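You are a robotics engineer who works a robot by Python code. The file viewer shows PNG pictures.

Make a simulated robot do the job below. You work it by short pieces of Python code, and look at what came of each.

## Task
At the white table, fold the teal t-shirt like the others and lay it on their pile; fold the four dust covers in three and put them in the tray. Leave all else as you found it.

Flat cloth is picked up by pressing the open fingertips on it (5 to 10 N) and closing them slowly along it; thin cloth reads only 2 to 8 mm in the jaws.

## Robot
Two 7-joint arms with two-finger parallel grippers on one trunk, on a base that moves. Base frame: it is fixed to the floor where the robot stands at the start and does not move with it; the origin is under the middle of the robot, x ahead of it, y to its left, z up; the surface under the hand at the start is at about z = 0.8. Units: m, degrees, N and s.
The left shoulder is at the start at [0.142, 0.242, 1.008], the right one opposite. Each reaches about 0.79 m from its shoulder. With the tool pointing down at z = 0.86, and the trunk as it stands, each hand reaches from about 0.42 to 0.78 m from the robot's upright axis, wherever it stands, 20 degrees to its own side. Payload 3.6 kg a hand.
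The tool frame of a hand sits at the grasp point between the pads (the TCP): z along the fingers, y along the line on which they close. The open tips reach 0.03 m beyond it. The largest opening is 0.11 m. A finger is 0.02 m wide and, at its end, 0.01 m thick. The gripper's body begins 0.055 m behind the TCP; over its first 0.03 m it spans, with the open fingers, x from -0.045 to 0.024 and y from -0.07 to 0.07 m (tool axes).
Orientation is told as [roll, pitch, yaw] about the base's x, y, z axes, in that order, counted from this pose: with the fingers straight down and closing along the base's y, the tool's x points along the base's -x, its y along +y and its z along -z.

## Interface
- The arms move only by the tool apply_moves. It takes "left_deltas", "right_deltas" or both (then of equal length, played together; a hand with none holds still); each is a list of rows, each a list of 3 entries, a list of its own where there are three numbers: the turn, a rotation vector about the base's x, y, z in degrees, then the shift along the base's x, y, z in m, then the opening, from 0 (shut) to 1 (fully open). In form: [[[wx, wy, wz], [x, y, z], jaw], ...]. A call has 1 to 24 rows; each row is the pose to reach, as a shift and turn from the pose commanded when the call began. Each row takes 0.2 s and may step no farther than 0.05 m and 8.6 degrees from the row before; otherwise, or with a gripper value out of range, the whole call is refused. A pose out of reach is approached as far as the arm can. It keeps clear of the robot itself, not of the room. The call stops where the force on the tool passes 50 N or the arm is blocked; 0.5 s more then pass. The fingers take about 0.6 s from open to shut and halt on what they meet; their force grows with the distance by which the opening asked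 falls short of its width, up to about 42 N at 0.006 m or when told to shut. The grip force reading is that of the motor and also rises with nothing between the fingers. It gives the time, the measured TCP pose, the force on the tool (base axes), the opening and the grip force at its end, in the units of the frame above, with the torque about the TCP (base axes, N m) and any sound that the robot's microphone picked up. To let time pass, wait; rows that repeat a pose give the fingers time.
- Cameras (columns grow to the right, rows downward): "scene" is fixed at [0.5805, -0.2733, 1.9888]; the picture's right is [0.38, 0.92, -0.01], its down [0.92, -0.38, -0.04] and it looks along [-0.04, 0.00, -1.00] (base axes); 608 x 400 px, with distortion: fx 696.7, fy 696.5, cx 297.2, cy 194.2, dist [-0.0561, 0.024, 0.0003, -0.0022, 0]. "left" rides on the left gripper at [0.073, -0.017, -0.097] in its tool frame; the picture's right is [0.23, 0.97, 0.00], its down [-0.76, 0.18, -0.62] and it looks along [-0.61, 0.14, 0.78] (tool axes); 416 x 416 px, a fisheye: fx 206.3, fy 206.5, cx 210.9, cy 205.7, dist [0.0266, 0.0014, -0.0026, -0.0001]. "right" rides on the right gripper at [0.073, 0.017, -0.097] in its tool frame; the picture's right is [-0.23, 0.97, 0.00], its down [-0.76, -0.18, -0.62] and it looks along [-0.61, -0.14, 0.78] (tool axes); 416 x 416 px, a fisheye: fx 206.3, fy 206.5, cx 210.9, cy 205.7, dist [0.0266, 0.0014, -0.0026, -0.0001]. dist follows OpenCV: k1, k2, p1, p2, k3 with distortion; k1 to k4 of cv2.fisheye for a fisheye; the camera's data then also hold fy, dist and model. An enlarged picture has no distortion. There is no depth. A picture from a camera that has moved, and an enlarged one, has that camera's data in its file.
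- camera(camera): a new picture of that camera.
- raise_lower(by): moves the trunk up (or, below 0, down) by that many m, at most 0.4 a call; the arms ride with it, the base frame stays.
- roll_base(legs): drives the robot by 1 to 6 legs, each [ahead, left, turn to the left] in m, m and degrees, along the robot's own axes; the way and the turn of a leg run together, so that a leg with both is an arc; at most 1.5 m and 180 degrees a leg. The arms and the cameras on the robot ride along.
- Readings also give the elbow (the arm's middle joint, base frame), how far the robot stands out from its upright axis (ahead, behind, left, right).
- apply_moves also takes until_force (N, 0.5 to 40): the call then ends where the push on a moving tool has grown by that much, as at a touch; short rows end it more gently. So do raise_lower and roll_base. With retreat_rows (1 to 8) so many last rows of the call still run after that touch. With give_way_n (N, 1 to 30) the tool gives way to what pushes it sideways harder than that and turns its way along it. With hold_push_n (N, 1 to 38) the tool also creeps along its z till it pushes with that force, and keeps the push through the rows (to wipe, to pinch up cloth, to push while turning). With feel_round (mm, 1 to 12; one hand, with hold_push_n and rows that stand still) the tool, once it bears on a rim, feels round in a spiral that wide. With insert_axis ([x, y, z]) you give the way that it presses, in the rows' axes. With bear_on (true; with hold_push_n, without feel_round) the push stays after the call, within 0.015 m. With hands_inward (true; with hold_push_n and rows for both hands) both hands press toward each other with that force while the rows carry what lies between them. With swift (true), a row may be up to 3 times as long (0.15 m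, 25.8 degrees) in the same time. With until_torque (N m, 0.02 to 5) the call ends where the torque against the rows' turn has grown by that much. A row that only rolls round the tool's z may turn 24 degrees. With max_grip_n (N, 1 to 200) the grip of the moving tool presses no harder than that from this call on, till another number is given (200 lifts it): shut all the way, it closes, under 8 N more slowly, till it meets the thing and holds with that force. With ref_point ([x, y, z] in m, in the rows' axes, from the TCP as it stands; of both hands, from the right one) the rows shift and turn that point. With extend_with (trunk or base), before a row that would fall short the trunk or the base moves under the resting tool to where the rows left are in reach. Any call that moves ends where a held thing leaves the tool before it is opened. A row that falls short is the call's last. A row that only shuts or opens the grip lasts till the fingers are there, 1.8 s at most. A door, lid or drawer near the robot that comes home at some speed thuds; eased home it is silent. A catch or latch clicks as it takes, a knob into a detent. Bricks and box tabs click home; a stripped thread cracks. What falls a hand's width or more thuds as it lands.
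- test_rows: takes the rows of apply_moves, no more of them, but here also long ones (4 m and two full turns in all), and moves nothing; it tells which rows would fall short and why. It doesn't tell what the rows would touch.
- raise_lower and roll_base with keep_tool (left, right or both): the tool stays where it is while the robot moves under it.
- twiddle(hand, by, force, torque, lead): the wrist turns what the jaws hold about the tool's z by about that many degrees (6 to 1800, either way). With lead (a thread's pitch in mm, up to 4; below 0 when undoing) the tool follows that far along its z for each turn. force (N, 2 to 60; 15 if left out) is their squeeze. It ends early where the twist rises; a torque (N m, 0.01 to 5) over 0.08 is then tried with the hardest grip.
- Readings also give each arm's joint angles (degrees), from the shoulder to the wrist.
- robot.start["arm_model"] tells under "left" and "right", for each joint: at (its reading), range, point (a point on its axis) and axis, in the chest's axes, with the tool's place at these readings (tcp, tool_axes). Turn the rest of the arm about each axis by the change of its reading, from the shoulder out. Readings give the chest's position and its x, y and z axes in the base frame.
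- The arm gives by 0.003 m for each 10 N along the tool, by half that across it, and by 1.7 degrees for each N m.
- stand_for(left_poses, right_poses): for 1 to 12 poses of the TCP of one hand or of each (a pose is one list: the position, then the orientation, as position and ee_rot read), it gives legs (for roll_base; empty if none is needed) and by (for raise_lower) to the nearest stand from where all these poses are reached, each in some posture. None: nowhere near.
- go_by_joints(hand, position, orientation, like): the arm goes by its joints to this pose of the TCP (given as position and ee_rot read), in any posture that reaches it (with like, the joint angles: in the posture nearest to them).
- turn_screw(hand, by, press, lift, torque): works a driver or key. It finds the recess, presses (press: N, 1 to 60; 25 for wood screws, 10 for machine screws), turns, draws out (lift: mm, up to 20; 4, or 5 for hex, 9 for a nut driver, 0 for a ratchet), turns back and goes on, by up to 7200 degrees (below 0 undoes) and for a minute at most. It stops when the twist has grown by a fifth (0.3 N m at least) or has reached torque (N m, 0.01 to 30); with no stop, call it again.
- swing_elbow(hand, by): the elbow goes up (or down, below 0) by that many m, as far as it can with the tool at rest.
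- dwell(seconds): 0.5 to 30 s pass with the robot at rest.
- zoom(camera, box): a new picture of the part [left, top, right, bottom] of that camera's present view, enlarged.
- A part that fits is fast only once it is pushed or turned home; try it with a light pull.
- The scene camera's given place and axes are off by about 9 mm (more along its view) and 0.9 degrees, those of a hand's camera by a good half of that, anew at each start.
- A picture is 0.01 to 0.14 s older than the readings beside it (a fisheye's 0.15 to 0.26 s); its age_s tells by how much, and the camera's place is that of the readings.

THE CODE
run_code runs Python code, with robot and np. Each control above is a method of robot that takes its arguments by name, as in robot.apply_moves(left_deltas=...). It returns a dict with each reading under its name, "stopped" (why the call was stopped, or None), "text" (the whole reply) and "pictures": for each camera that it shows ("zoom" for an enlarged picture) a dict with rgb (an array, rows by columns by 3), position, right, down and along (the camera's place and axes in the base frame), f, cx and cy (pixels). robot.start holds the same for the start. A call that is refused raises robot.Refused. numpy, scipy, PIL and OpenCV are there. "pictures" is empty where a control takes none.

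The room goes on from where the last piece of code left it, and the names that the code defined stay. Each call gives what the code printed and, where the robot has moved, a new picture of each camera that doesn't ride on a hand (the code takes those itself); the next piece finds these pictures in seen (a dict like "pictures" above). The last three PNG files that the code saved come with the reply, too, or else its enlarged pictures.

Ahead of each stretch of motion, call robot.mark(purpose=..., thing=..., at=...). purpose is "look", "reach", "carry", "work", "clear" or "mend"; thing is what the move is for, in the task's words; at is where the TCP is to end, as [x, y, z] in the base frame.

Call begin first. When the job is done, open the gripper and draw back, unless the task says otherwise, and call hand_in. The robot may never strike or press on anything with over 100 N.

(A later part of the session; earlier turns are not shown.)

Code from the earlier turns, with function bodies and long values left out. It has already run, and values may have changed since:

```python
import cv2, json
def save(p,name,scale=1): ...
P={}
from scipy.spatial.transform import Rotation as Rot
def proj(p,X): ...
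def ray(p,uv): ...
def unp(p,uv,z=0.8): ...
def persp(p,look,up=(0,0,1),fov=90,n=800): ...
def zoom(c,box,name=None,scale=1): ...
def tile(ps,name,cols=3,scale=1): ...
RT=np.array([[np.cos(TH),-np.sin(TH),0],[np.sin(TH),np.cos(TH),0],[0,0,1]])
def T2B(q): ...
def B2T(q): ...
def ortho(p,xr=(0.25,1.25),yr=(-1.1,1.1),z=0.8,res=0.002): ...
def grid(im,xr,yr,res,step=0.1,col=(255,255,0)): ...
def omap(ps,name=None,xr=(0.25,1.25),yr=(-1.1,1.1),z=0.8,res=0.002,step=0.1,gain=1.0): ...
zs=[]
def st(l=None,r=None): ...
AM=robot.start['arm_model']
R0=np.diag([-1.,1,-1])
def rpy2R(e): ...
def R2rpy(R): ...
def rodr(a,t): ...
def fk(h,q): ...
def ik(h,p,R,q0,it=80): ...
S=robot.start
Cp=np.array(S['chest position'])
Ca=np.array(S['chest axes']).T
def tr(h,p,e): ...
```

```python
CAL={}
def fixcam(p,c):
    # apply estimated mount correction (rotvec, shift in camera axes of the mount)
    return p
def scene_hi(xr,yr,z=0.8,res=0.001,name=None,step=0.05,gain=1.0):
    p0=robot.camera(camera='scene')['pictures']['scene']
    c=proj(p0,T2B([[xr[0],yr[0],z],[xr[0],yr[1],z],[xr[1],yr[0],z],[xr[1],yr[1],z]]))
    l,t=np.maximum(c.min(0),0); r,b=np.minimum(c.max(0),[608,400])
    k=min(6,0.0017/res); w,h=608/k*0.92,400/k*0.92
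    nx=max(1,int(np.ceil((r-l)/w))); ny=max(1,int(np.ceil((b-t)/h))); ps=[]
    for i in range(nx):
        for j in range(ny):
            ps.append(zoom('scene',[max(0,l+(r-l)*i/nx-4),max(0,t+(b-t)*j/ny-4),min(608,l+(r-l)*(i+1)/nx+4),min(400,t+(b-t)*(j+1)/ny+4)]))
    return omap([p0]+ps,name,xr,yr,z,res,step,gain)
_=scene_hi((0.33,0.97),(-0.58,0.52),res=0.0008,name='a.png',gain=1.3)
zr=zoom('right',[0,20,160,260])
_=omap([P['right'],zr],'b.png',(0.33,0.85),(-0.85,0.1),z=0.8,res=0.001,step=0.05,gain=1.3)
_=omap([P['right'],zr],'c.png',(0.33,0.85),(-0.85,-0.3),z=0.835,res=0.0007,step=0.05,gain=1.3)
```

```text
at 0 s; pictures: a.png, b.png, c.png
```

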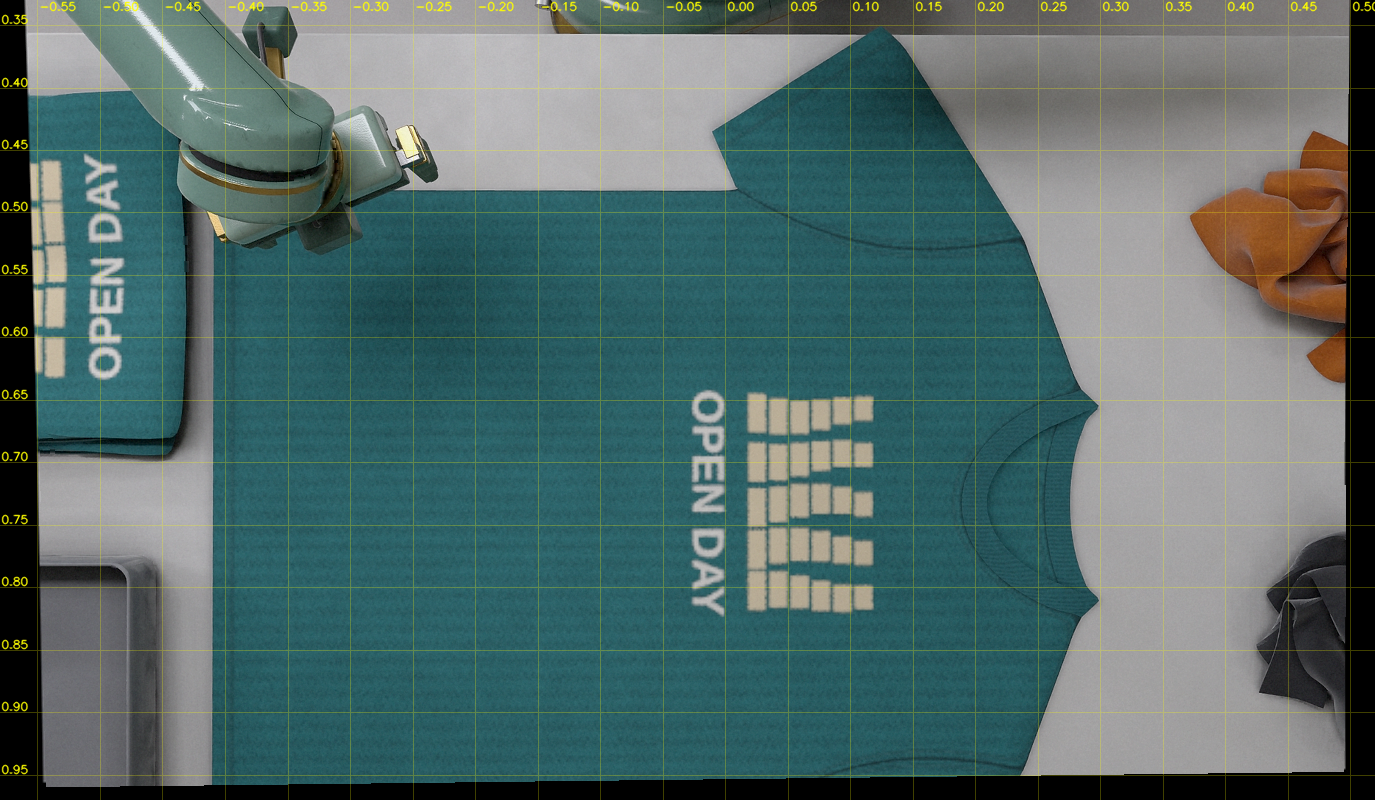

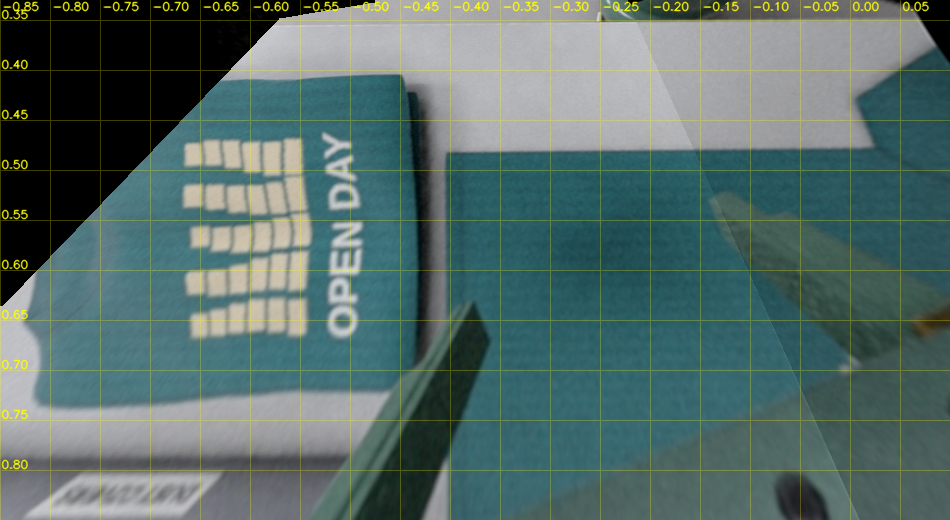

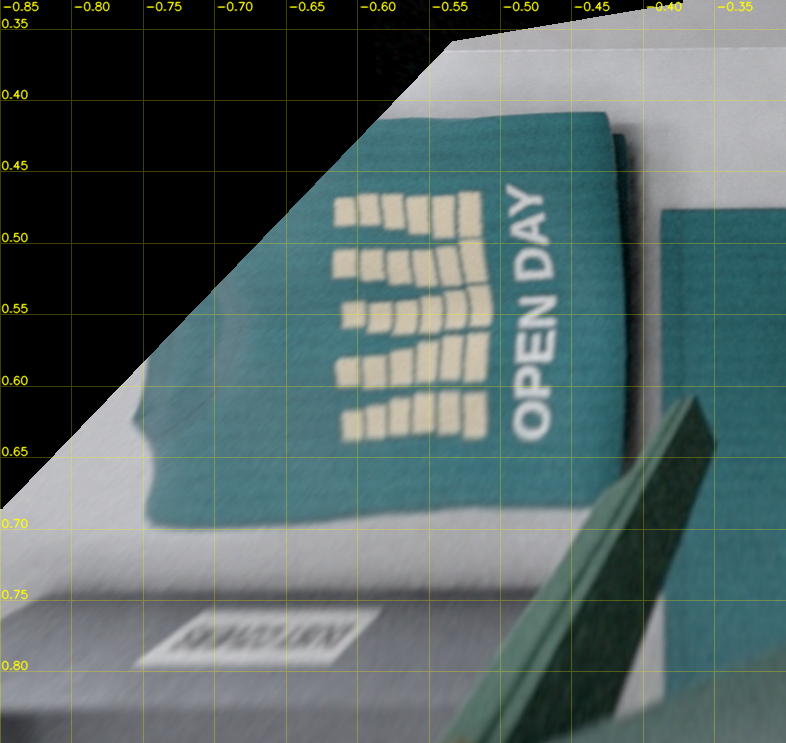

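```python
S=dict(robot.start)
def upd(r):
    global S
    for k,v in r.items():
        if k not in('pictures',): S[k]=v
    return r
def pos(h): return B2T(S[h+'_position'])
def rot(h): return RT.T@rpy2R(S[h+'_ee_rot'])
def base():
    b=S['robot x, y, heading']; t=B2T([b[0],b[1],0]); return np.array([t[0],t[1],b[2]+23.1])
def show(r=None):
    if r is not None and r.get('stopped'): print('STOPPED',r['stopped'])
    for h in('left','right'):
        print(h,np.round(pos(h),4),np.round(R2rpy(rot(h)),1),'w',S[h+'_width'],'g',S[h+'_finger_force'],'F',np.round(B2T(S[h+'_wrist_force']),1),'q',np.round(S[h+'_joint angles']).astype(int),'elb',np.round(B2T(S[h+'_elbow']),2))
    ca=np.array(S['chest axes'])
    print('base',np.round(base(),3),'chest',np.round(B2T(S['chest position']),3),'pitch',round(np.degrees(np.arcsin(-ca[0,2])),1),'travel',S['trunk travel left (down, up)'],'out',S['stands out'],'t',S['time'])
def mark(purpose,thing,at): robot.mark(purpose=purpose,thing=thing,at=[float(x) for x in T2B(at)])
mark('reach','teal t-shirt',[0.872,0.245,0.83])
r=upd(robot.raise_lower(by=0.1)); show(r); print(r['text'])
```

```text
left [0.3361 0.0914 1.1285] [ 0.1  0.6 22.9] w 0.11 g 0.0 F [ 0.2 -0.   0. ] q [ 141    5  -88   99  164 -108  128] elb [0.22 0.36 1.31]
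right [ 0.5112 -0.2565  1.0845] [-0.2  0.1 22.9] w 0.11 g 0.0 F [ 0.5  0.3 -0.2] q [ 24 135 -11 115 159 -90  37] elb [ 0.26 -0.39  1.33]
base [1.00e-03 0.00e+00 2.33e+01] chest [0.074 0.031 1.114] pitch 12.8 travel [-0.228, 0.535] out [0.43, 0.27, 0.31, 0.54] t 1.8
time: 1.8
left_position: [0.345, -0.0478, 1.1285]
left_ee_rot: [0.1, 0.6, -0.2]
left_wrist_force: [0.2, -0.1, 0.0]
left_wrist_torque: [0.01, 0.01, 0.0]
left_width: 0.11
left_finger_force: 0.0
left_joint angles: [141.3, 5.3, -88.3, 99.1, 163.9, -108.0, 128.3]
left_elbow: [0.3428, 0.2411, 1.3072]
right_position: [0.3696, -0.4365, 1.0845]
right_ee_rot: [-0.2, 0.1, -0.2]
right_wrist_force: [0.6, 0.1, -0.2]
right_wrist_torque: [-0.02, 0.09, 0.0]
right_width: 0.11
right_finger_force: 0.0
right_joint angles: [23.6, 135.1, -11.3, 115.3, 158.6, -89.9, 37.2]
right_elbow: [0.086, -0.466, 1.3289]
trunk travel left (down, up): [-0.228, 0.535]
robot x, y, heading: [0.0007, 0.0001, 0.2]
stands out: [0.43, 0.27, 0.31, 0.54]
chest position: [0.0804, -0.0002, 1.1144]
chest axes: [[0.9753, 0.0001, -0.221], [0.0, 1.0, 0.0003], [0.221, -0.0003, 0.9753]]
at 2 s; pictures: scene
```

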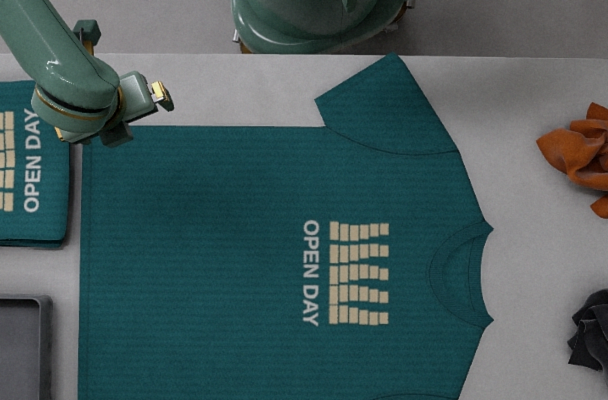

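```python
LOG=[]
def snap(c):
    p=robot.camera(camera=c)['pictures'][c]; p=dict(p); p['cam']=c
    if c!='scene': p['tcp']=np.array(S[c+'_position']); p['R']=rpy2R(S[c+'_ee_rot'])
    LOG.append(p); return p
for c in ('left','right'):
    p=dict(P[c]); p['cam']=c; p['tcp']=np.array(robot.start[c+'_position']); p['R']=rpy2R(robot.start[c+'_ee_rot']); LOG.append(p)
snap('left');snap('right')
def leg_to(x,y,hd):
    b=base(); d=Rot.from_euler('z',-b[2],degrees=True).apply([x-b[0],y-b[1],0]); th=hd-b[2]; t=np.radians(th)
    v=Rot.from_euler('z',-th/2,degrees=True).apply(d)/np.sinc(t/2/np.pi)
    return [float(v[0]),float(v[1]),float(th)]
lg=leg_to(0.208,-0.07,0); print(lg)
mark('reach','teal t-shirt',[0.872,0.245,0.83])
r=upd(robot.roll_base(legs=[lg])); show(r)
a=snap('left');b=snap('right'); tile([a,b],'a.png',2,1.6)
```

```text
[0.1902215992821042, -0.11156407831858103, -23.3]
left [ 0.5545 -0.111   1.1305] [0.1 0.5 0.2] w 0.11 g 0.0 F [-0.1 -0.   0. ] q [ 142    5  -88   99  164 -108  128] elb [0.55 0.18 1.31]
right [ 0.5821 -0.5002  1.0847] [-0.2 -0.1  0.2] w 0.11 g 0.1 F [ 0.6 -0.2 -0.1] q [ 24 135 -12 115 158 -90  37] elb [ 0.3  -0.53  1.33]
base [ 0.211 -0.065  0.4  ] chest [ 0.29  -0.066  1.115] pitch 12.7 travel [-0.228, 0.535] out [0.43, 0.32, 0.31, 0.54] t 4.8
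at 5 s; pictures: scene, a.png
```

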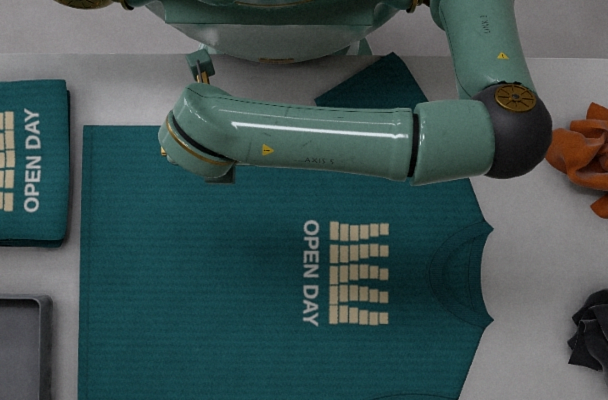

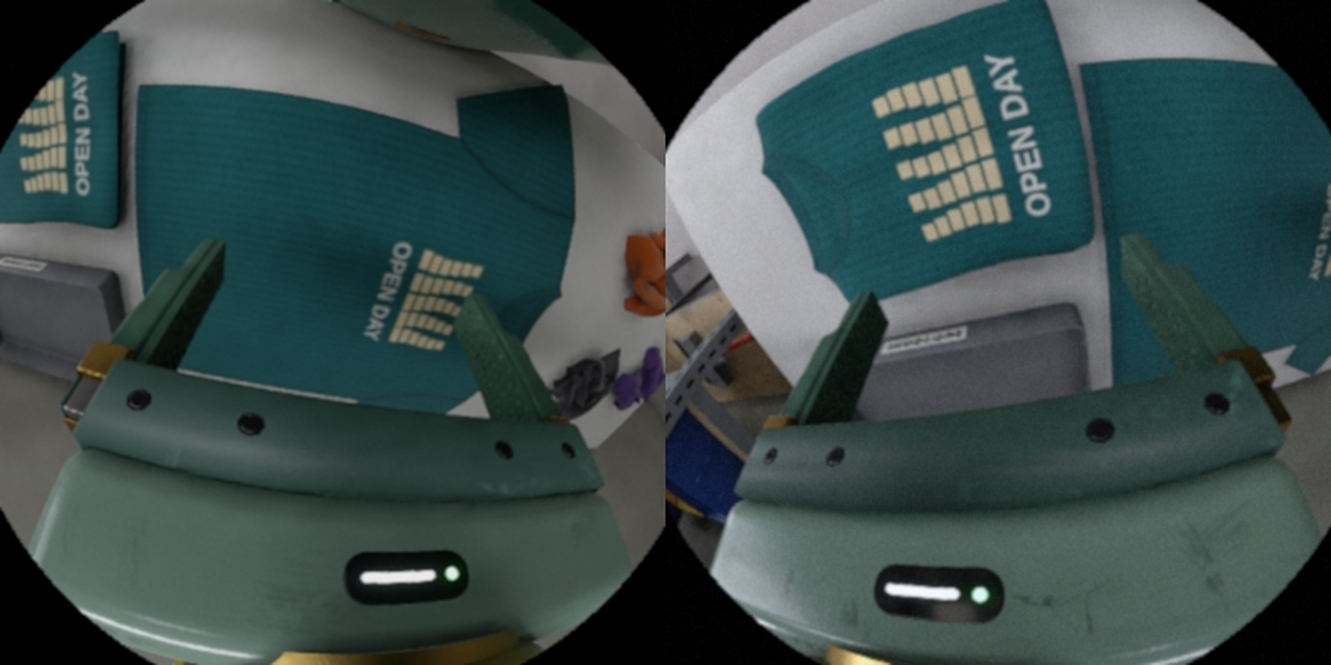

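```python
def hz(c,box):
    p=dict(zoom(c,box)); p['cam']=c; p['tcp']=np.array(S[c+'_position']); p['R']=rpy2R(S[c+'_ee_rot']); LOG.append(p); return p
def zoom_at(c,X,half,log=True):
    p0=robot.camera(camera=c)['pictures'][c]; u,v=proj(p0,T2B(X)); W,H=(608,400) if c=='scene' else (416,416)
    hx,hy=(half*1.52,half) if c=='scene' else (half,half)
    u=np.clip(u,hx,W-hx); v=np.clip(v,hy,H-hy)
    box=[u-hx,v-hy,u+hx,v+hy]
    return zoom(c,box) if c=='scene' else hz(c,box)
zp=hz('right',[40,0,280,220]); zt=hz('right',[100,160,300,300]); zc=hz('left',[316,120,416,300]); zc2=hz('left',[260,60,416,330]); zs_=hz('left',[70,30,380,280]); zt2=hz('left',[0,130,120,260])
tile([zp,zt,zc,zc2,zs_,zt2],'a.png',3)
_=omap([b,zp],'b.png',(0.33,0.95),(-1.1,-0.2),z=0.835,res=0.0008,step=0.05,gain=1.3)
_=omap([a,zc2,zs_],'c.png',(0.3,1.2),(-0.7,1.0),z=0.8,res=0.0013,step=0.1,gain=1.3)
```

```text
at 5 s; pictures: a.png, b.png, c.png
```

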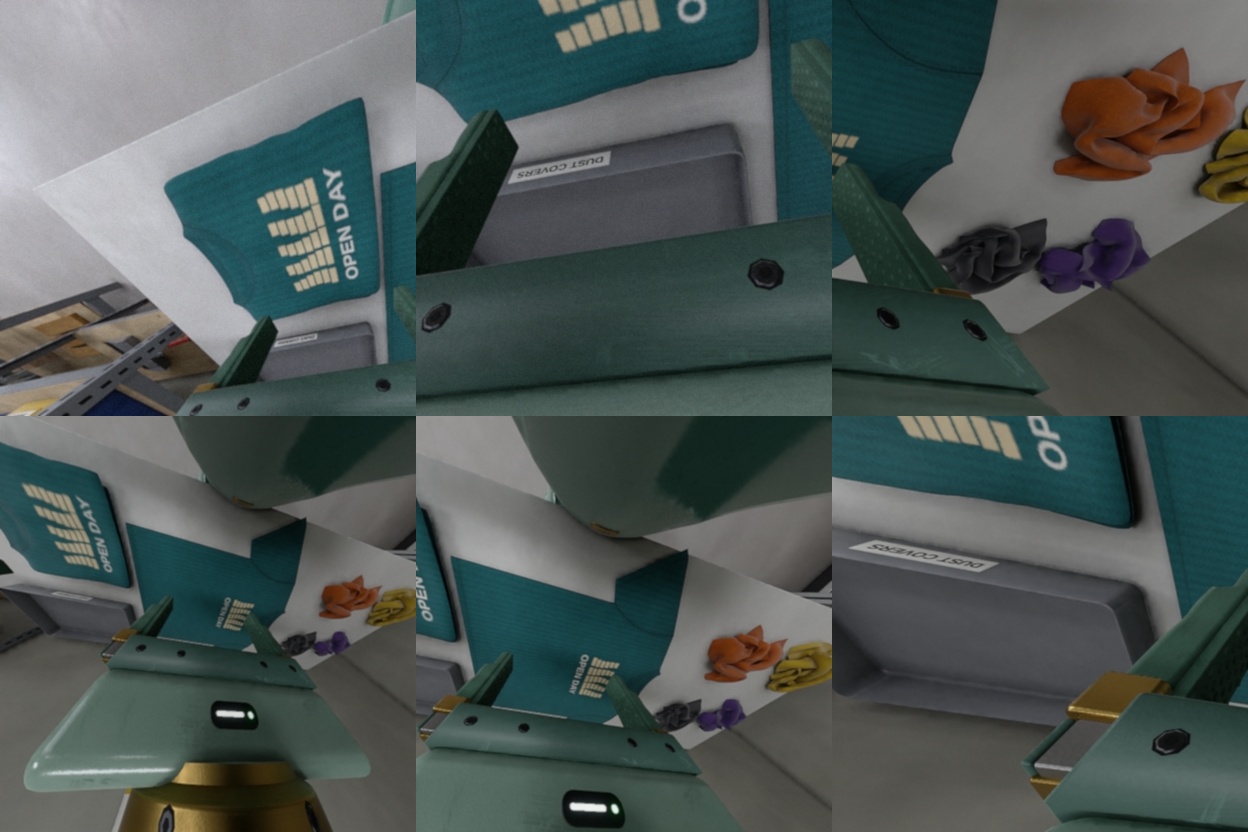

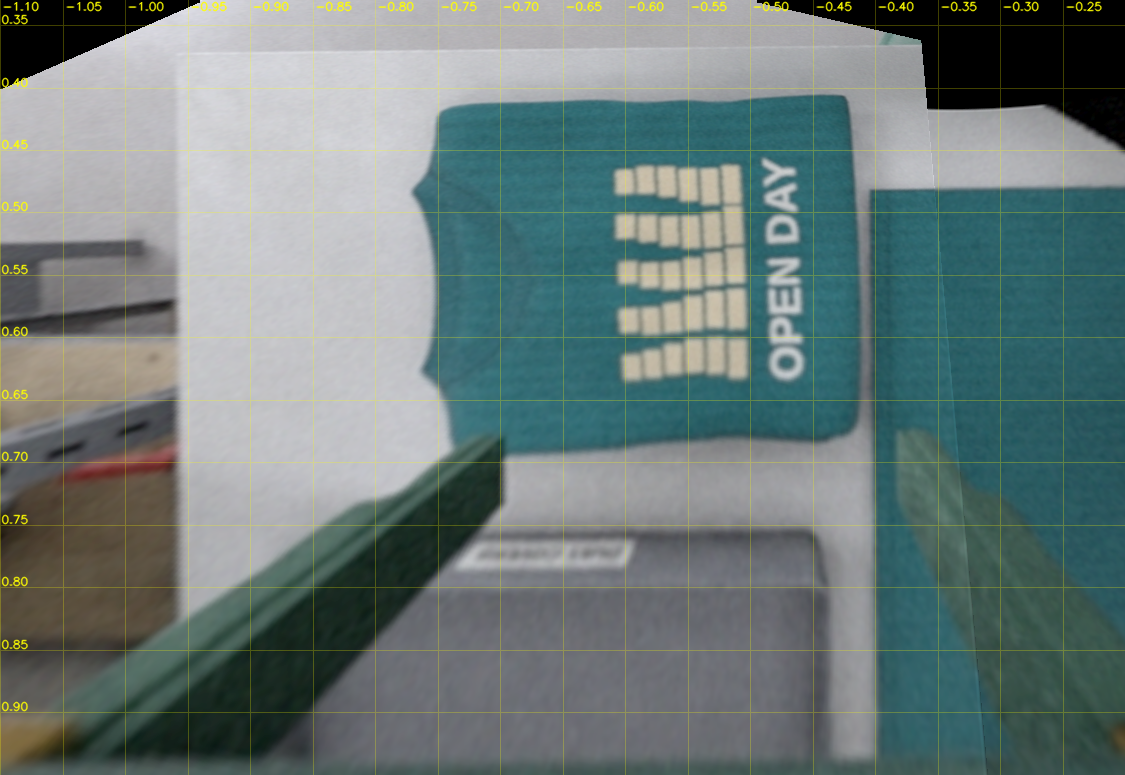

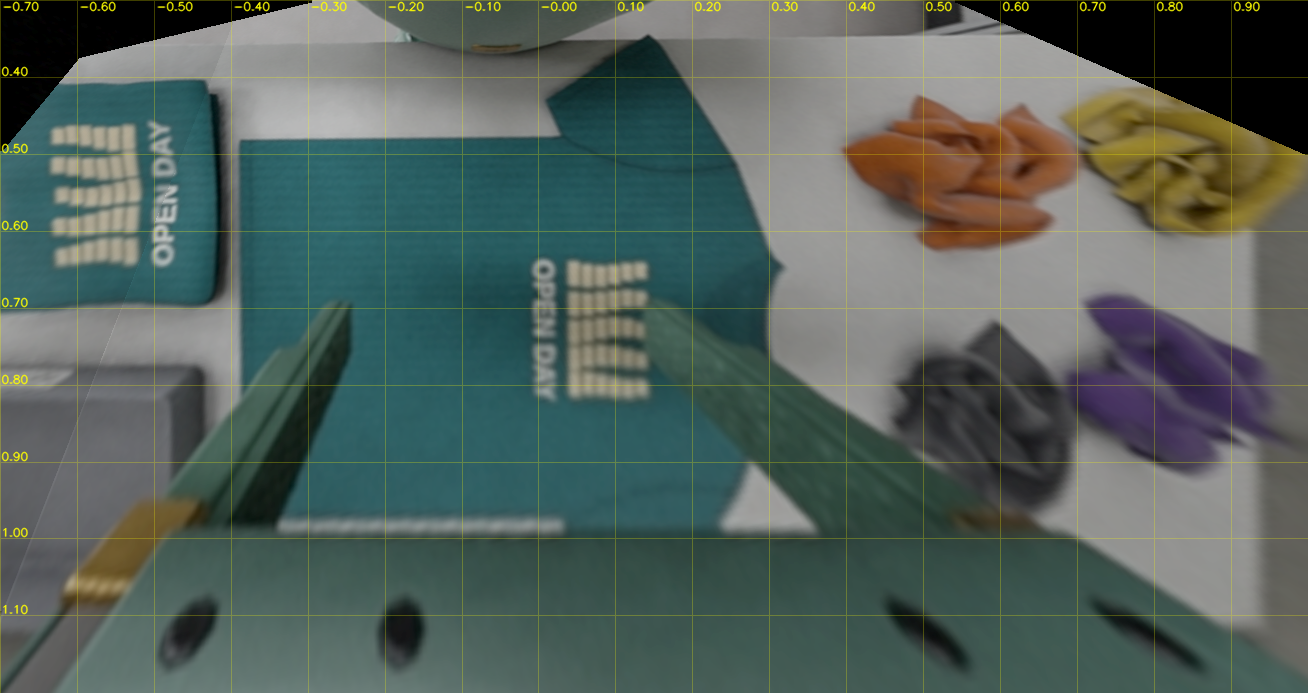

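```python
from scipy.interpolate import PchipInterpolator, CubicSpline
from scipy.spatial.transform import Slerp
JAW={'left':1.0,'right':1.0}
def ori(yaw,tilt=0,tdir=0):
    d=np.array([np.cos(np.radians(tdir)),np.sin(np.radians(tdir)),0]); ax=np.cross([0,0,-1],d)
    return Rot.from_rotvec(ax*np.radians(tilt)).as_matrix()@Rot.from_euler('z',yaw,degrees=True).as_matrix()@R0
def W(p=None,R=None,w=None): return (None if p is None else np.array(p,float),R,None if w is None else min(1.0,w/0.11))
def plan(L=None,R=None,v=0.2,wv=40,ease=True,nmin=1,smooth=True,vj=0.9):
    hs={h:list(x) for h,x in(('left',L),('right',R)) if x}
    n=max(len(x) for x in hs.values()); K={}
    for h,x in hs.items():
        k=[(pos(h),rot(h),JAW[h])]
        for i in range(n):
            a=x[i] if i<len(x) else (None,None,None)
            k.append(tuple(a[j] if a[j] is not None else k[-1][j] for j in range(3)))
        K[h]=k
    dur=[]
    for i in range(n):
        dur.append(max(1e-3,max(max(np.linalg.norm(k[i+1][0]-k[i][0])/v,np.degrees(Rot.from_matrix(k[i+1][1]@k[i][1].T).magnitude())/wv,abs(k[i+1][2]-k[i][2])/vj) for k in K.values())))
    ts=np.r_[0,np.cumsum(dur)]; Tt=ts[-1]
    F={}
    for h,k in K.items():
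        Pp=np.array([a[0] for a in k])
        fp=PchipInterpolator(ts,Pp) if (smooth and n>1) else (lambda t,Pp=Pp:np.stack([np.interp(t,ts,Pp[:,j]) for j in range(3)],-1))
        F[h]=(fp,Slerp(ts,Rot.from_matrix([a[1] for a in k])),np.array([a[2] for a in k]))
    N=max(nmin,int(np.ceil(Tt/0.2))+(1 if ease and Tt>0.4 else 0))
    while True:
        wts=np.ones(N)
        if ease and N>=4: wts[0]=wts[-1]=0.45; wts[1]=wts[-2]=0.85
        t=np.clip(np.r_[0,np.cumsum(wts)]/wts.sum()*Tt,0,Tt); out={}; ok=True
        for h,(fp,fr,j) in F.items():
            p=fp(t); r=fr(t); out[h]=(p[1:],r[1:].as_matrix(),np.interp(t,ts,j)[1:])
            if np.linalg.norm(np.diff(p,axis=0),axis=1).max()>0.048 or np.degrees((r[1:]*r[:-1].inv()).magnitude()).max()>8.3: ok=False
        if ok: return out
        N+=1
def rows_of(pl,a,b):
    kw={}
    for h,(p,r,j) in pl.items():
        p0,r0=pos(h),rot(h)
        kw[h+'_deltas']=[[[float(x) for x in T2B(Rot.from_matrix(r[i]@r0.T).as_rotvec(degrees=True))],[float(x) for x in T2B(p[i]-p0)],float(np.clip(j[i],0,1))] for i in range(a,b)]
    return kw
def check(pl):
    N=len(next(iter(pl.values()))[0]); idx=np.unique(np.linspace(0,N-1,min(N,24)).round().astype(int))
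    q={h:tuple(x[idx] for x in v) for h,v in pl.items()}
    return robot.test_rows(**rows_of(q,0,len(idx)))['text']
def run(pl,**kw):
    N=len(next(iter(pl.values()))[0]); nc=int(np.ceil(N/24)); cuts=np.linspace(0,N,nc+1).round().astype(int)
    for a,b in zip(cuts[:-1],cuts[1:]):
        r=upd(robot.apply_moves(**rows_of(pl,a,b),**kw))
        for h in pl: JAW[h]=float(pl[h][2][b-1])
        if r['stopped']: break
        if b<N and max(np.linalg.norm(pos(h)-pl[h][0][b-1]) for h in pl)>0.015: print('fell short, halted'); break
    return r
def move(L=None,R=None,v=0.2,wv=40,test=True,dry=False,ease=True,nmin=1,smooth=True,vj=0.9,**kw):
    pl=plan(L,R,v,wv,ease,nmin,smooth,vj)
    if test or dry:
        t=check(pl)
        if dry: print(len(next(iter(pl.values()))[0]),'rows:',t); return
        if 'every row is in reach' not in t: raise RuntimeError(t)
    r=run(pl,**kw)
    extra=[l for l in r['text'].split('\n') if not any(l.startswith(k) for k in('time','left_','right_','trunk travel','robot x','stands out','chest '))]
    if extra: print('|'.join(extra))
    return r
move([W([0.872,0.25,0.88],ori(-90),0.044),W([0.872,0.25,0.825])],[W([0.872,-0.39,0.88],ori(90),0.044),W([0.872,-0.39,0.825])],dry=True)
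mark('reach','teal t-shirt',[0.872,0.25,0.88])
r=move([W([0.83,0.22,0.98],ori(-72),0.055),W([0.868,0.25,0.89],ori(-90),0.044)],[W([0.83,-0.395,0.98],ori(72),0.055),W([0.868,-0.39,0.89],ori(90),0.044)]); show(r)
a=snap('left');b=snap('right'); tile([a,b],'a.png',2,1.6)
```

```text
21 rows: right hand would fall short: row 17, 18, 19, 20, 21 (row 17: joint 1, 2 at its end (1 is at the shoulder); short by 0.01 m and 3.0 degrees; another posture of the arm reaches the last pose; with extend_with the robot looks for a place from which the rows are in reach)
Traceback (most recent call last):
  File "code12", line 67, in <module>
    r=move([W([0.83,0.22,0.98],ori(-72),0.055),W([0.868,0.25,0.89],ori(-90),0.044)],[W([0.83,-0.395,0.98],ori(72),0.055),W([0.868,-0.39,0.89],ori(90),0.044)]); show(r)
  File "code12", line 60, in move
    if 'every row is in reach' not in t: raise RuntimeError(t)
                                         ^^^^^^^^^^^^^^^^^^^^^
RuntimeError: right hand would fall short: row 16 (row 16: joint 1, 2 at its end (1 is at the shoulder); short by 0.015 m and 2.0 degrees; another posture of the arm reaches the last pose; with extend_with the robot looks for a place from which the rows are in reach)
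at 5 s; pictures: scene
```

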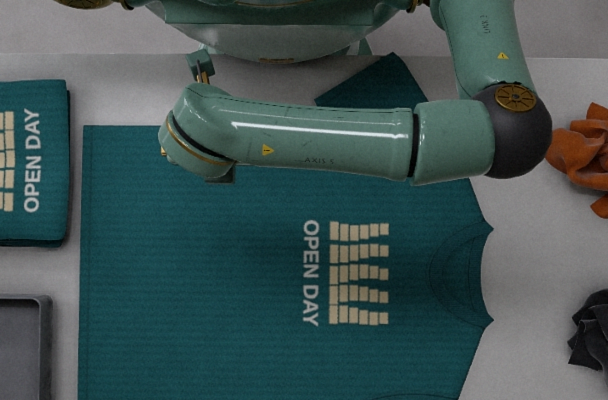

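```python
def chest():
    return B2T(S['chest position']), RT.T@np.array(S['chest axes']).T
def chest_at(bx,by,hd,z):
    pit=max(0,(1.2906-z)*72.4); Rz=Rot.from_euler('z',hd,degrees=True).as_matrix()
    return np.array([bx,by,0])+Rz@np.array([0.361*np.sin(np.radians(pit)),0,z]), Rz@Rot.from_euler('y',pit,degrees=True).as_matrix()
rng=np.random.default_rng(0)
def sols(h,p,R,ch=None,n=150):
    cp,ca=ch or chest(); lim=np.array(AM[h]['range']); out=[]
    for _ in range(n):
        q,e=ik(h,ca.T@(np.array(p)-cp),ca.T@R,rng.uniform(lim[:,0],lim[:,1]),60)
        if e<1e-3:
            el=cp+ca@fk(h,q)[2][3]; out.append((q,el,np.minimum(q-lim[:,0],lim[:,1]-q).min()))
    return out
def list_sols(h,p,R,ch=None,n=150):
    so=sols(h,p,R,ch,n); fam={}
    for q,el,m in so:
        fam.setdefault((q[1]>90,q[5]>0,q[2]>0,q[4]>0),[]).append((m,q,el))
    for k,v in fam.items():
        m,q,el=max(v,key=lambda a:a[0]); print(h,len(v),'margin',round(m),np.round(q).astype(int),'elb',np.round(el,2))
print('far')
list_sols('right',[0.868,-0.39,0.89],ori(90)); list_sols('left',[0.868,0.25,0.89],ori(-90))
print('high'); ch=chest_at(0.21,-0.065,0,1.35)
list_sols('right',[0.93,-0.39,1.35],ori(90,45,0),ch); list_sols('left',[0.93,0.25,1.35],ori(-90,45,0),ch)
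print('near')
list_sols('right',[0.42,-0.39,0.84],ori(90,35,0),ch); list_sols('left',[0.42,0.25,0.84],ori(-90,35,0),ch)
```

```text
far
right 4 margin 12 [ 76  19 -21  52 152 144  37] elb [ 0.59 -0.4   1.  ]
right 4 margin 12 [ 115  -11  130   52 -100  -83  -97] elb [ 0.62 -0.27  1.16]
right 17 margin 48 [ 103   34  -99   52 -115  101   78] elb [ 0.59 -0.45  1.11]
right 15 margin 43 [  88   32  -62   52  109 -121  -32] elb [ 0.59 -0.45  1.05]
right 24 margin 18 [ 77  -2  27  52  95 146  11] elb [ 0.6  -0.31  1.  ]
right 4 margin 19 [  77   -2   27   52   31 -145  -52] elb [ 0.6  -0.31  1.  ]
left 21 margin 46 [ 104   31 -101   51 -113  100   78] elb [0.59 0.32 1.11]
left 18 margin 19 [ 78  -4  28  51  95 144  13] elb [0.6  0.17 1.  ]
left 3 margin 17 [ 75  13 -12  51 138 147  31] elb [0.59 0.24 1.  ]
left 23 margin 49 [  93   31  -74   51  114 -114  -34] elb [0.59 0.31 1.07]
left 7 margin 18 [  78   -5   30   51   24 -142  -55] elb [0.6  0.16 1.  ]
left 2 margin 9 [  88  -14   60   51  -18 -124  -77] elb [0.61 0.13 1.04]
high
right 5 margin 20 [ 90  -3  39  37  -3 -89 -84] elb [ 0.54 -0.31  1.37]
right 20 margin 35 [ 88  17 -28  37  58 -89 -62] elb [ 0.53 -0.38  1.36]
right 20 margin 24 [ 87   1  24  37 138  92  47] elb [ 0.54 -0.33  1.36]
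right 6 margin 0 [ 86  10  -5  37 164  92  57] elb [ 0.54 -0.36  1.36]
right 22 margin 35 [ 103   26  -89   37 -117   70   84] elb [ 0.52 -0.42  1.42]
right 2 margin 29 [ 86   6   8  37  27 -93 -72] elb [ 0.54 -0.34  1.36]
left 18 margin 22 [ 87  -1  25  38 135  92  47] elb [0.54 0.19 1.36]
left 8 margin 18 [ 90  -5  41  38  -5 -89 -84] elb [0.54 0.17 1.37]
left 20 margin 36 [ 91  21 -49  38  73 -84 -57] elb [0.53 0.27 1.38]
left 20 margin 36 [ 103   25  -90   38 -116   69   86] elb [0.52 0.28 1.42]
left 7 margin 29 [ 85   6   5  38  29 -94 -70] elb [0.54 0.21 1.35]
left 5 margin 4 [ 85   8  -3  38 160  93  57] elb [0.54 0.22 1.35]
near
right 13 margin 2 [ 56 -21 145 115 152 103 -83] elb [ 0.46 -0.21  1.16]
right 27 margin 17 [-31  55 -33 115 147  47 154] elb [ 0.15 -0.55  1.17]
right 13 margin 24 [-42   8  10 115  30 -46 -87] elb [ 0.04 -0.36  1.1 ]
right 20 margin 29 [  27   66 -107  115  -12  -63   43] elb [ 0.29 -0.58  1.21]
right 4 margin 3 [151 124 144 115 146  48 156] elb [ 0.16 -0.56  1.18]
right 6 margin 7 [154 122 140 115 -10 -49   6] elb [ 0.17 -0.56  1.18]
right 2 margin 23 [-43  33  -8 115   8 -41 -43] elb [ 0.07 -0.47  1.14]
left 25 margin 29 [-18  61 -51 115 -11 -53  13] elb [0.19 0.44 1.18]
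left 20 margin 17 [-30  54 -34 115 147  49 153] elb [0.15 0.42 1.17]
left 9 margin 1 [ 57 -22 146 115 153 102 -83] elb [0.46 0.07 1.17]
left 18 margin 24 [-42   7   9 115  28 -46 -86] elb [0.04 0.22 1.1 ]
left 8 margin 9 [161 120 130 115 -10 -53  12] elb [0.19 0.44 1.18]
left 5 margin 25 [-41  37 -13 115   3 -43 -34] elb [0.08 0.36 1.14]
left 1 margin 9 [160 120 131 115 142  53 163] elb [0.19 0.44 1.18]
at 5 s; pictures: none, as the robot has not moved
```

```python
def jpath(h,q1,n=9):
    cp,ca=chest(); q0=np.array(S[h+'_joint angles'])
    for s in np.linspace(0,1,n):
        x,R,pts,_=fk(h,q0+(q1-q0)*s); print(np.round(cp+ca@x,2),np.round(ca@R[:,2],2),np.round(cp+ca@pts[3],2))
def gbj(h,p,R,like=None):
    kw=dict(hand=h,position=[float(x) for x in T2B(p)],orientation=[float(x) for x in R2rpy(RT@R)])
    if like is not None: kw['like']=[float(x) for x in like]
    return upd(robot.go_by_joints(**kw))
cp,ca=chest(); tp=np.array([0.83,-0.39,0.98])
q1,e=ik('right',ca.T@(tp-cp),ca.T@ori(80),[88,40,-62,62,109,-121,-22]); print(q1,e); jpath('right',q1)
mark('reach','teal t-shirt',[0.868,-0.39,0.89])
r=gbj('right',tp,ori(80),q1); show(r)
snap('right')
L_=[W([0.83,0.22,0.98],ori(-72),0.055),W([0.868,0.25,0.89],ori(-90),0.044)]
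R_=[W([0.855,-0.39,0.93],ori(88),0.055),W([0.868,-0.39,0.89],ori(90),0.044)]
r=move(L_,R_); show(r)
a=snap('left');b=snap('right'); tile([a,b],'a.png',2,1.6)
```

```text
[  96.26371104   40.07313006  -65.85939202   68.36449464  128.41007322
 -135.54988966   -3.38870193] 3.885589934056092e-05
[ 0.58 -0.5   1.08] [ 0. -0. -1.] [ 0.3  -0.53  1.33]
[ 0.59 -0.54  1.07] [ 0.07  0.1  -0.99] [ 0.28 -0.57  1.27]
[ 0.6  -0.57  1.04] [ 0.11  0.19 -0.98] [ 0.29 -0.6   1.21]
[ 0.62 -0.58  1.  ] [ 0.11  0.26 -0.96] [ 0.31 -0.62  1.15]
[ 0.65 -0.57  0.97] [ 0.08  0.31 -0.95] [ 0.35 -0.62  1.11]
[ 0.7  -0.54  0.94] [ 0.04  0.32 -0.95] [ 0.41 -0.6   1.07]
[ 0.74 -0.49  0.94] [-0.01  0.28 -0.96] [ 0.46 -0.58  1.06]
[ 0.79 -0.44  0.95] [-0.03  0.17 -0.99] [ 0.52 -0.54  1.07]
[ 0.83 -0.39  0.98] [ 0.  0. -1.] [ 0.57 -0.49  1.09]
left [ 0.5546 -0.111   1.1304] [0.1 0.5 0.2] w 0.11 g 0.0 F [-0.1 -0.1  0. ] q [ 141    5  -88   99  164 -108  128] elb [0.55 0.18 1.31]
right [ 0.8305 -0.3902  0.9794] [ 0.2 -0.1 79.8] w 0.11 g 0.0 F [ 0.2  0.2 -0.2] q [  97   40  -67   68  129 -135   -4] elb [ 0.57 -0.49  1.09]
base [ 0.211 -0.065  0.4  ] chest [ 0.29  -0.066  1.115] pitch 12.7 travel [-0.228, 0.535] out [0.69, 0.32, 0.31, 0.49] t 8.5
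left joints allow a turn about the tool's z of: [140.0, -210.0]|right joints allow a turn about the tool's z of: [210.0, -140.0]
left [0.8679 0.2505 0.8892] [ -0.1  -0.1 -89.7] w 0.0456 g 0.0 F [-0.1 -0.1  0.2] q [  84   27  -51   51  103 -127  -30] elb [0.59 0.3  1.04]
right [ 0.8673 -0.3893  0.8902] [-0.1  0.  90.3] w 0.0456 g 0.1 F [ 0.3  0.  -0.1] q [  87   32  -60   53  108 -122  -31] elb [ 0.58 -0.45  1.05]
base [ 0.211 -0.065  0.4  ] chest [ 0.29  -0.066  1.115] pitch 12.7 travel [-0.228, 0.535] out [0.72, 0.32, 0.44, 0.45] t 12.3
at 12 s; pictures: scene, a.png
```

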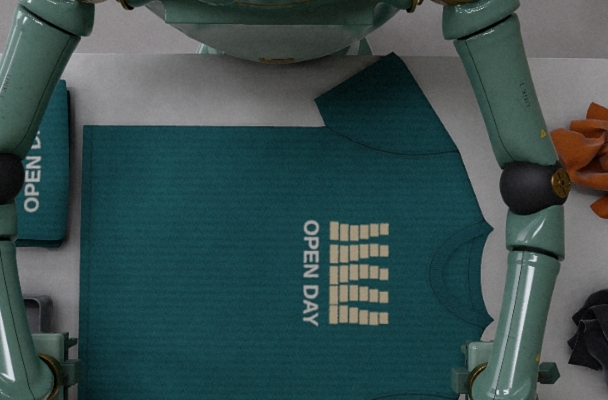

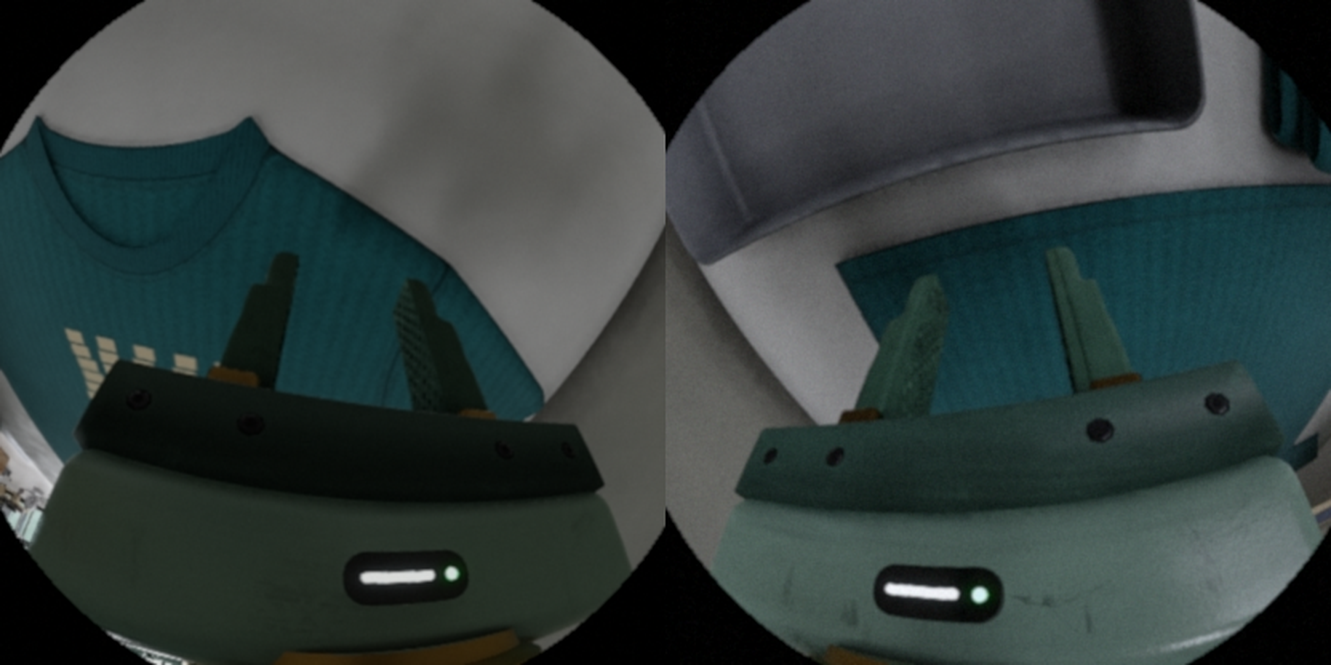

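```python
from scipy.optimize import least_squares
sc0=dict(P['scene']); sc1=snap('scene')
feats=[(0.655,0.297),(0.81,0.297),(0.435,-0.011),(0.482,0.009),(0.352,0.124),(0.482,-0.41),(0.645,0.018),(0.818,0.018),(0.648,0.117),(0.818,0.117),(0.65,-0.02),(0.815,-0.02),(0.518,0.238),(0.732,0.06),(0.945,0.236)]
def patch(p,x,y,h,res=0.001,z=0.8):
    return ortho(p,(x-h,x+h-1e-9),(y-h,y+h-1e-9),z,res)
def feat(im):
    im=im.astype(np.float32)+8; return cv2.GaussianBlur(np.log(im[...,0]/im[...,1]),(0,0),1.2)
obs=[]
hand=[p for p in LOG if p['cam']!='scene']
for fi,(x,y) in enumerate(feats):
    tp=feat(patch(sc1 if fi==5 else sc0,x,y,0.022 if fi<14 else 0.007))
    for pi,p in enumerate(hand):
        im=patch(p,x,y,0.05)
        if (im.sum(-1)<10).mean()>0.15: continue
        m=cv2.matchTemplate(feat(im),tp,cv2.TM_CCOEFF_NORMED); _,mx,_,loc=cv2.minMaxLoc(m)
        dx=(loc[1]-(m.shape[0]-1)/2)*0.001; dy=(loc[0]-(m.shape[1]-1)/2)*0.001
        if mx>0.9 and max(abs(dx),abs(dy))<0.027 and fi<14:
            obs.append((fi,pi,x+dx,y+dy,mx))
for pi,p in enumerate(hand):
    o=[(f,round((x-feats[f][0])*1e3),round((y-feats[f][1])*1e3)) for f,q,x,y,m in obs if q==pi]
    print(pi,p['cam'],np.round(B2T(p['position']),2),round(p['f']),o)
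A=omap(a,None,(0.6,1.15),(0.0,0.45),res=0.0007,step=0.05,gain=1.6); B=omap(b,None,(0.6,1.15),(-0.65,-0.2),res=0.0007,step=0.05,gain=1.4)
tile([A,B],'a.png',2)
```

```text
0 left [0.28 0.05 1.13] 206 [(2, -6, 16), (4, -6, 15), (8, -5, 18), (12, -6, 16)]
1 right [ 0.44 -0.27  1.08] 206 [(0, -5, 18), (2, -6, 16), (3, -4, 16), (5, 1, 5)]
2 left [0.28 0.05 1.23] 206 [(0, -10, 12), (2, -5, 17), (3, -5, 18), (4, -4, 14), (7, -6, 24), (8, -7, 18), (9, -11, -15), (12, -7, 13), (13, -7, 16)]
3 right [ 0.44 -0.27  1.18] 206 [(0, -4, 15), (2, -3, 15), (3, -2, 16), (4, -3, 12), (5, 4, 7), (12, -3, 13)]
4 left [ 0.48 -0.13  1.23] 206 [(0, -7, 19), (2, -5, 20), (3, -4, 21), (4, -3, 17), (5, 1, 21), (6, -6, 20), (7, -2, 22), (8, -6, 23), (9, -1, 25), (10, -5, 20), (11, -2, 21), (12, -7, 17), (13, -4, 21)]
5 right [ 0.51 -0.48  1.18] 206 [(7, -2, 23)]
6 right [ 0.51 -0.48  1.18] 156 []
7 right [ 0.51 -0.48  1.18] 368 []
8 left [ 0.48 -0.13  1.23] 292 [(0, -6, 23), (12, -6, 21)]
9 left [ 0.48 -0.13  1.23] 97 [(0, -9, 15), (2, -5, 21), (3, -3, 22), (4, -3, 18), (5, 1, 21), (8, -7, 26), (12, -8, 15)]
10 left [ 0.48 -0.13  1.23] 127 [(0, -8, 18), (2, -5, 20), (3, -4, 21), (4, -4, 18), (5, 0, 21), (6, -6, 20), (7, 0, 22), (8, -6, 25), (12, -6, 18)]
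11 left [ 0.48 -0.13  1.23] 347 []
12 right [ 0.8  -0.46  1.08] 206 [(2, -15, 26), (3, -12, 24)]
13 left [0.85 0.32 0.99] 206 [(1, -2, 10), (8, -5, 5)]
14 right [ 0.85 -0.46  0.99] 206 [(4, -12, 20)]
at 12 s; pictures: a.png
```

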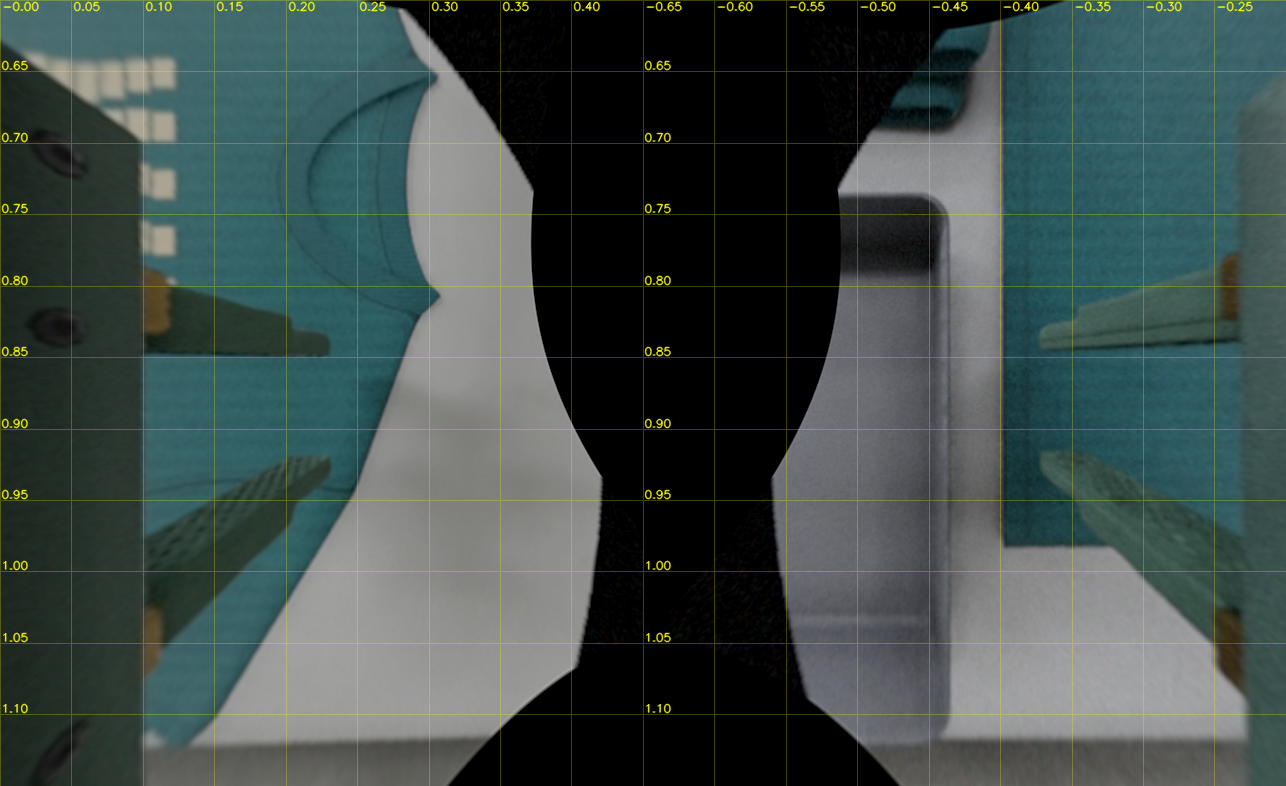

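```python
O=[]
for fi,pi,x,y,m in obs:
    if (pi,fi) in((2,9),(14,4),(12,2),(12,3)): continue
    O.append((fi,hand[pi],ray(hand[pi],proj(hand[pi],T2B([x,y,0.8])))[0]))
def addo(fi,p,x,y): O.append((fi,p,ray(p,proj(p,T2B([x,y,0.8])))[0]))
addo(0,a,0.654,0.306); addo(5,hand[5],0.482,-0.404)
F0=np.array(feats[:14]+[(0.982,-0.41)]); addo(14,b,0.982,-0.398)
tips=[(a,[0.01,-0.0228,0.03],(0.848,0.231)),(a,[0.01,0.0228,0.03],(0.919,0.231)),(b,[0.01,0.0228,0.03],(0.8435,-0.372)),(b,[0.01,-0.0228,0.03],(0.916,-0.372))]
def corr(p,C):
    q=dict(p); c=p['cam']; v=C[c]
    if c=='scene': M=Rot.from_rotvec(v[:3]).as_matrix(); d=v[3:]
    else: M=p['R']@Rot.from_rotvec(v[:3]).as_matrix()@p['R'].T; d=p['R']@v[3:]
    q['position']=p['position']+d
    for k in('right','down','along'): q[k]=M@p[k]
    q['M']=M; return q
sc0['cam']='scene'
def resid(x):
    C={'scene':x[:6],'left':x[6:12],'right':x[12:18]}; zt=x[18]; Fp=x[19:].reshape(-1,2); r=[]
    def hit(p,d,z):
        q=corr(p,C); d=q['M']@d; return B2T(q['position']+d*(z-q['position'][2])/d[2])[:2]
    for fi,p,d in O:
        dist=np.linalg.norm(B2T(p['position'])[:2]-Fp[fi]); r+=list((hit(p,d,zt)-Fp[fi])/(0.002+0.003*dist))
    for fi in range(15):
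        d=T2B([*F0[fi],0.8])-sc0['position']; r+=list((hit(sc0,d,zt)-Fp[fi])/0.001)
    for p,t,xy in tips:
        X=p['tcp']+p['R']@np.array(t); d=T2B([*xy,0.8])-p['position']; r+=list((hit(p,d,X[2])-B2T(X)[:2])/0.001)
    r+=list(x[:3]/0.01)+list(x[3:6]/0.007)+list(x[6:9]/0.006)+list(x[9:12]/0.003)+list(x[12:15]/0.006)+list(x[15:18]/0.003)+[(zt-0.8)/0.004]
    return np.array(r)
sol=least_squares(resid,np.r_[np.zeros(18),0.8,F0.ravel()],loss='soft_l1'); x=sol.x
CAL={'scene':x[:6],'left':x[6:12],'right':x[12:18]}
for k,v in CAL.items(): print(k,np.round(np.degrees(v[:3]),2),np.round(v[3:]*1e3,1))
print('z',x[18],'rms',np.sqrt((sol.fun**2).mean())); print(np.round(x[19:].reshape(-1,2),3))
def _wrap(p,c):
    p=dict(p); p['cam']=c
    if c!='scene': p['tcp']=np.array(S[c+'_position']); p['R']=rpy2R(S[c+'_ee_rot'])
    return corr(p,CAL)
def snap(c): return _wrap(robot.camera(camera=c)['pictures'][c],c)
def zoom(c,box,name=None,scale=1):
    p=_wrap(robot.zoom(camera=c,box=[int(round(b)) for b in box])['pictures']['zoom'],c)
    if name: save(p,name,scale)
    return p
hz=zoom
def scene_hi(xr,yr,z=0.8,res=0.001,name=None,step=0.05,gain=1.0):
    p0=snap('scene')
    c=proj(p0,T2B([[xr[0],yr[0],z],[xr[0],yr[1],z],[xr[1],yr[0],z],[xr[1],yr[1],z]]))
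    l,t=np.maximum(c.min(0),0); r,b=np.minimum(c.max(0),[608,400])
    k=min(6,0.0017/res); w,h=608/k*0.92,400/k*0.92
    nx=max(1,int(np.ceil((r-l)/w))); ny=max(1,int(np.ceil((b-t)/h))); ps=[]
    for i in range(nx):
        for j in range(ny):
            ps.append(zoom('scene',[max(0,l+(r-l)*i/nx-4),max(0,t+(b-t)*j/ny-4),min(608,l+(r-l)*(i+1)/nx+4),min(400,t+(b-t)*(j+1)/ny+4)]))
    return omap([p0]+ps,name,xr,yr,z,res,step,gain)
zz=zoom('right',[330,0,416,130]); save(np.clip(255*(zz['rgb']/255.)**0.6,0,255).astype(np.uint8),'a.png',2)
```

```text
scene [ 0.01 -0.05  0.44] [-0.3 11.7 -8.4]
left [ 0.27 -0.04  0.08] [-0.6 -5.4  1.2]
right [-0.05  0.24 -0.04] [-3.9  1.7  3.8]
z 0.8022289128911183 rms 0.6754924272757162
[[ 0.648  0.305]
 [ 0.802  0.307]
 [ 0.432 -0.   ]
 [ 0.479  0.02 ]
 [ 0.35   0.132]
 [ 0.483 -0.397]
 [ 0.64   0.029]
 [ 0.813  0.031]
 [ 0.642  0.128]
 [ 0.812  0.129]
 [ 0.646 -0.009]
 [ 0.81  -0.007]
 [ 0.513  0.245]
 [ 0.727  0.071]
 [ 0.978 -0.393]]
at 12 s; pictures: a.png
```

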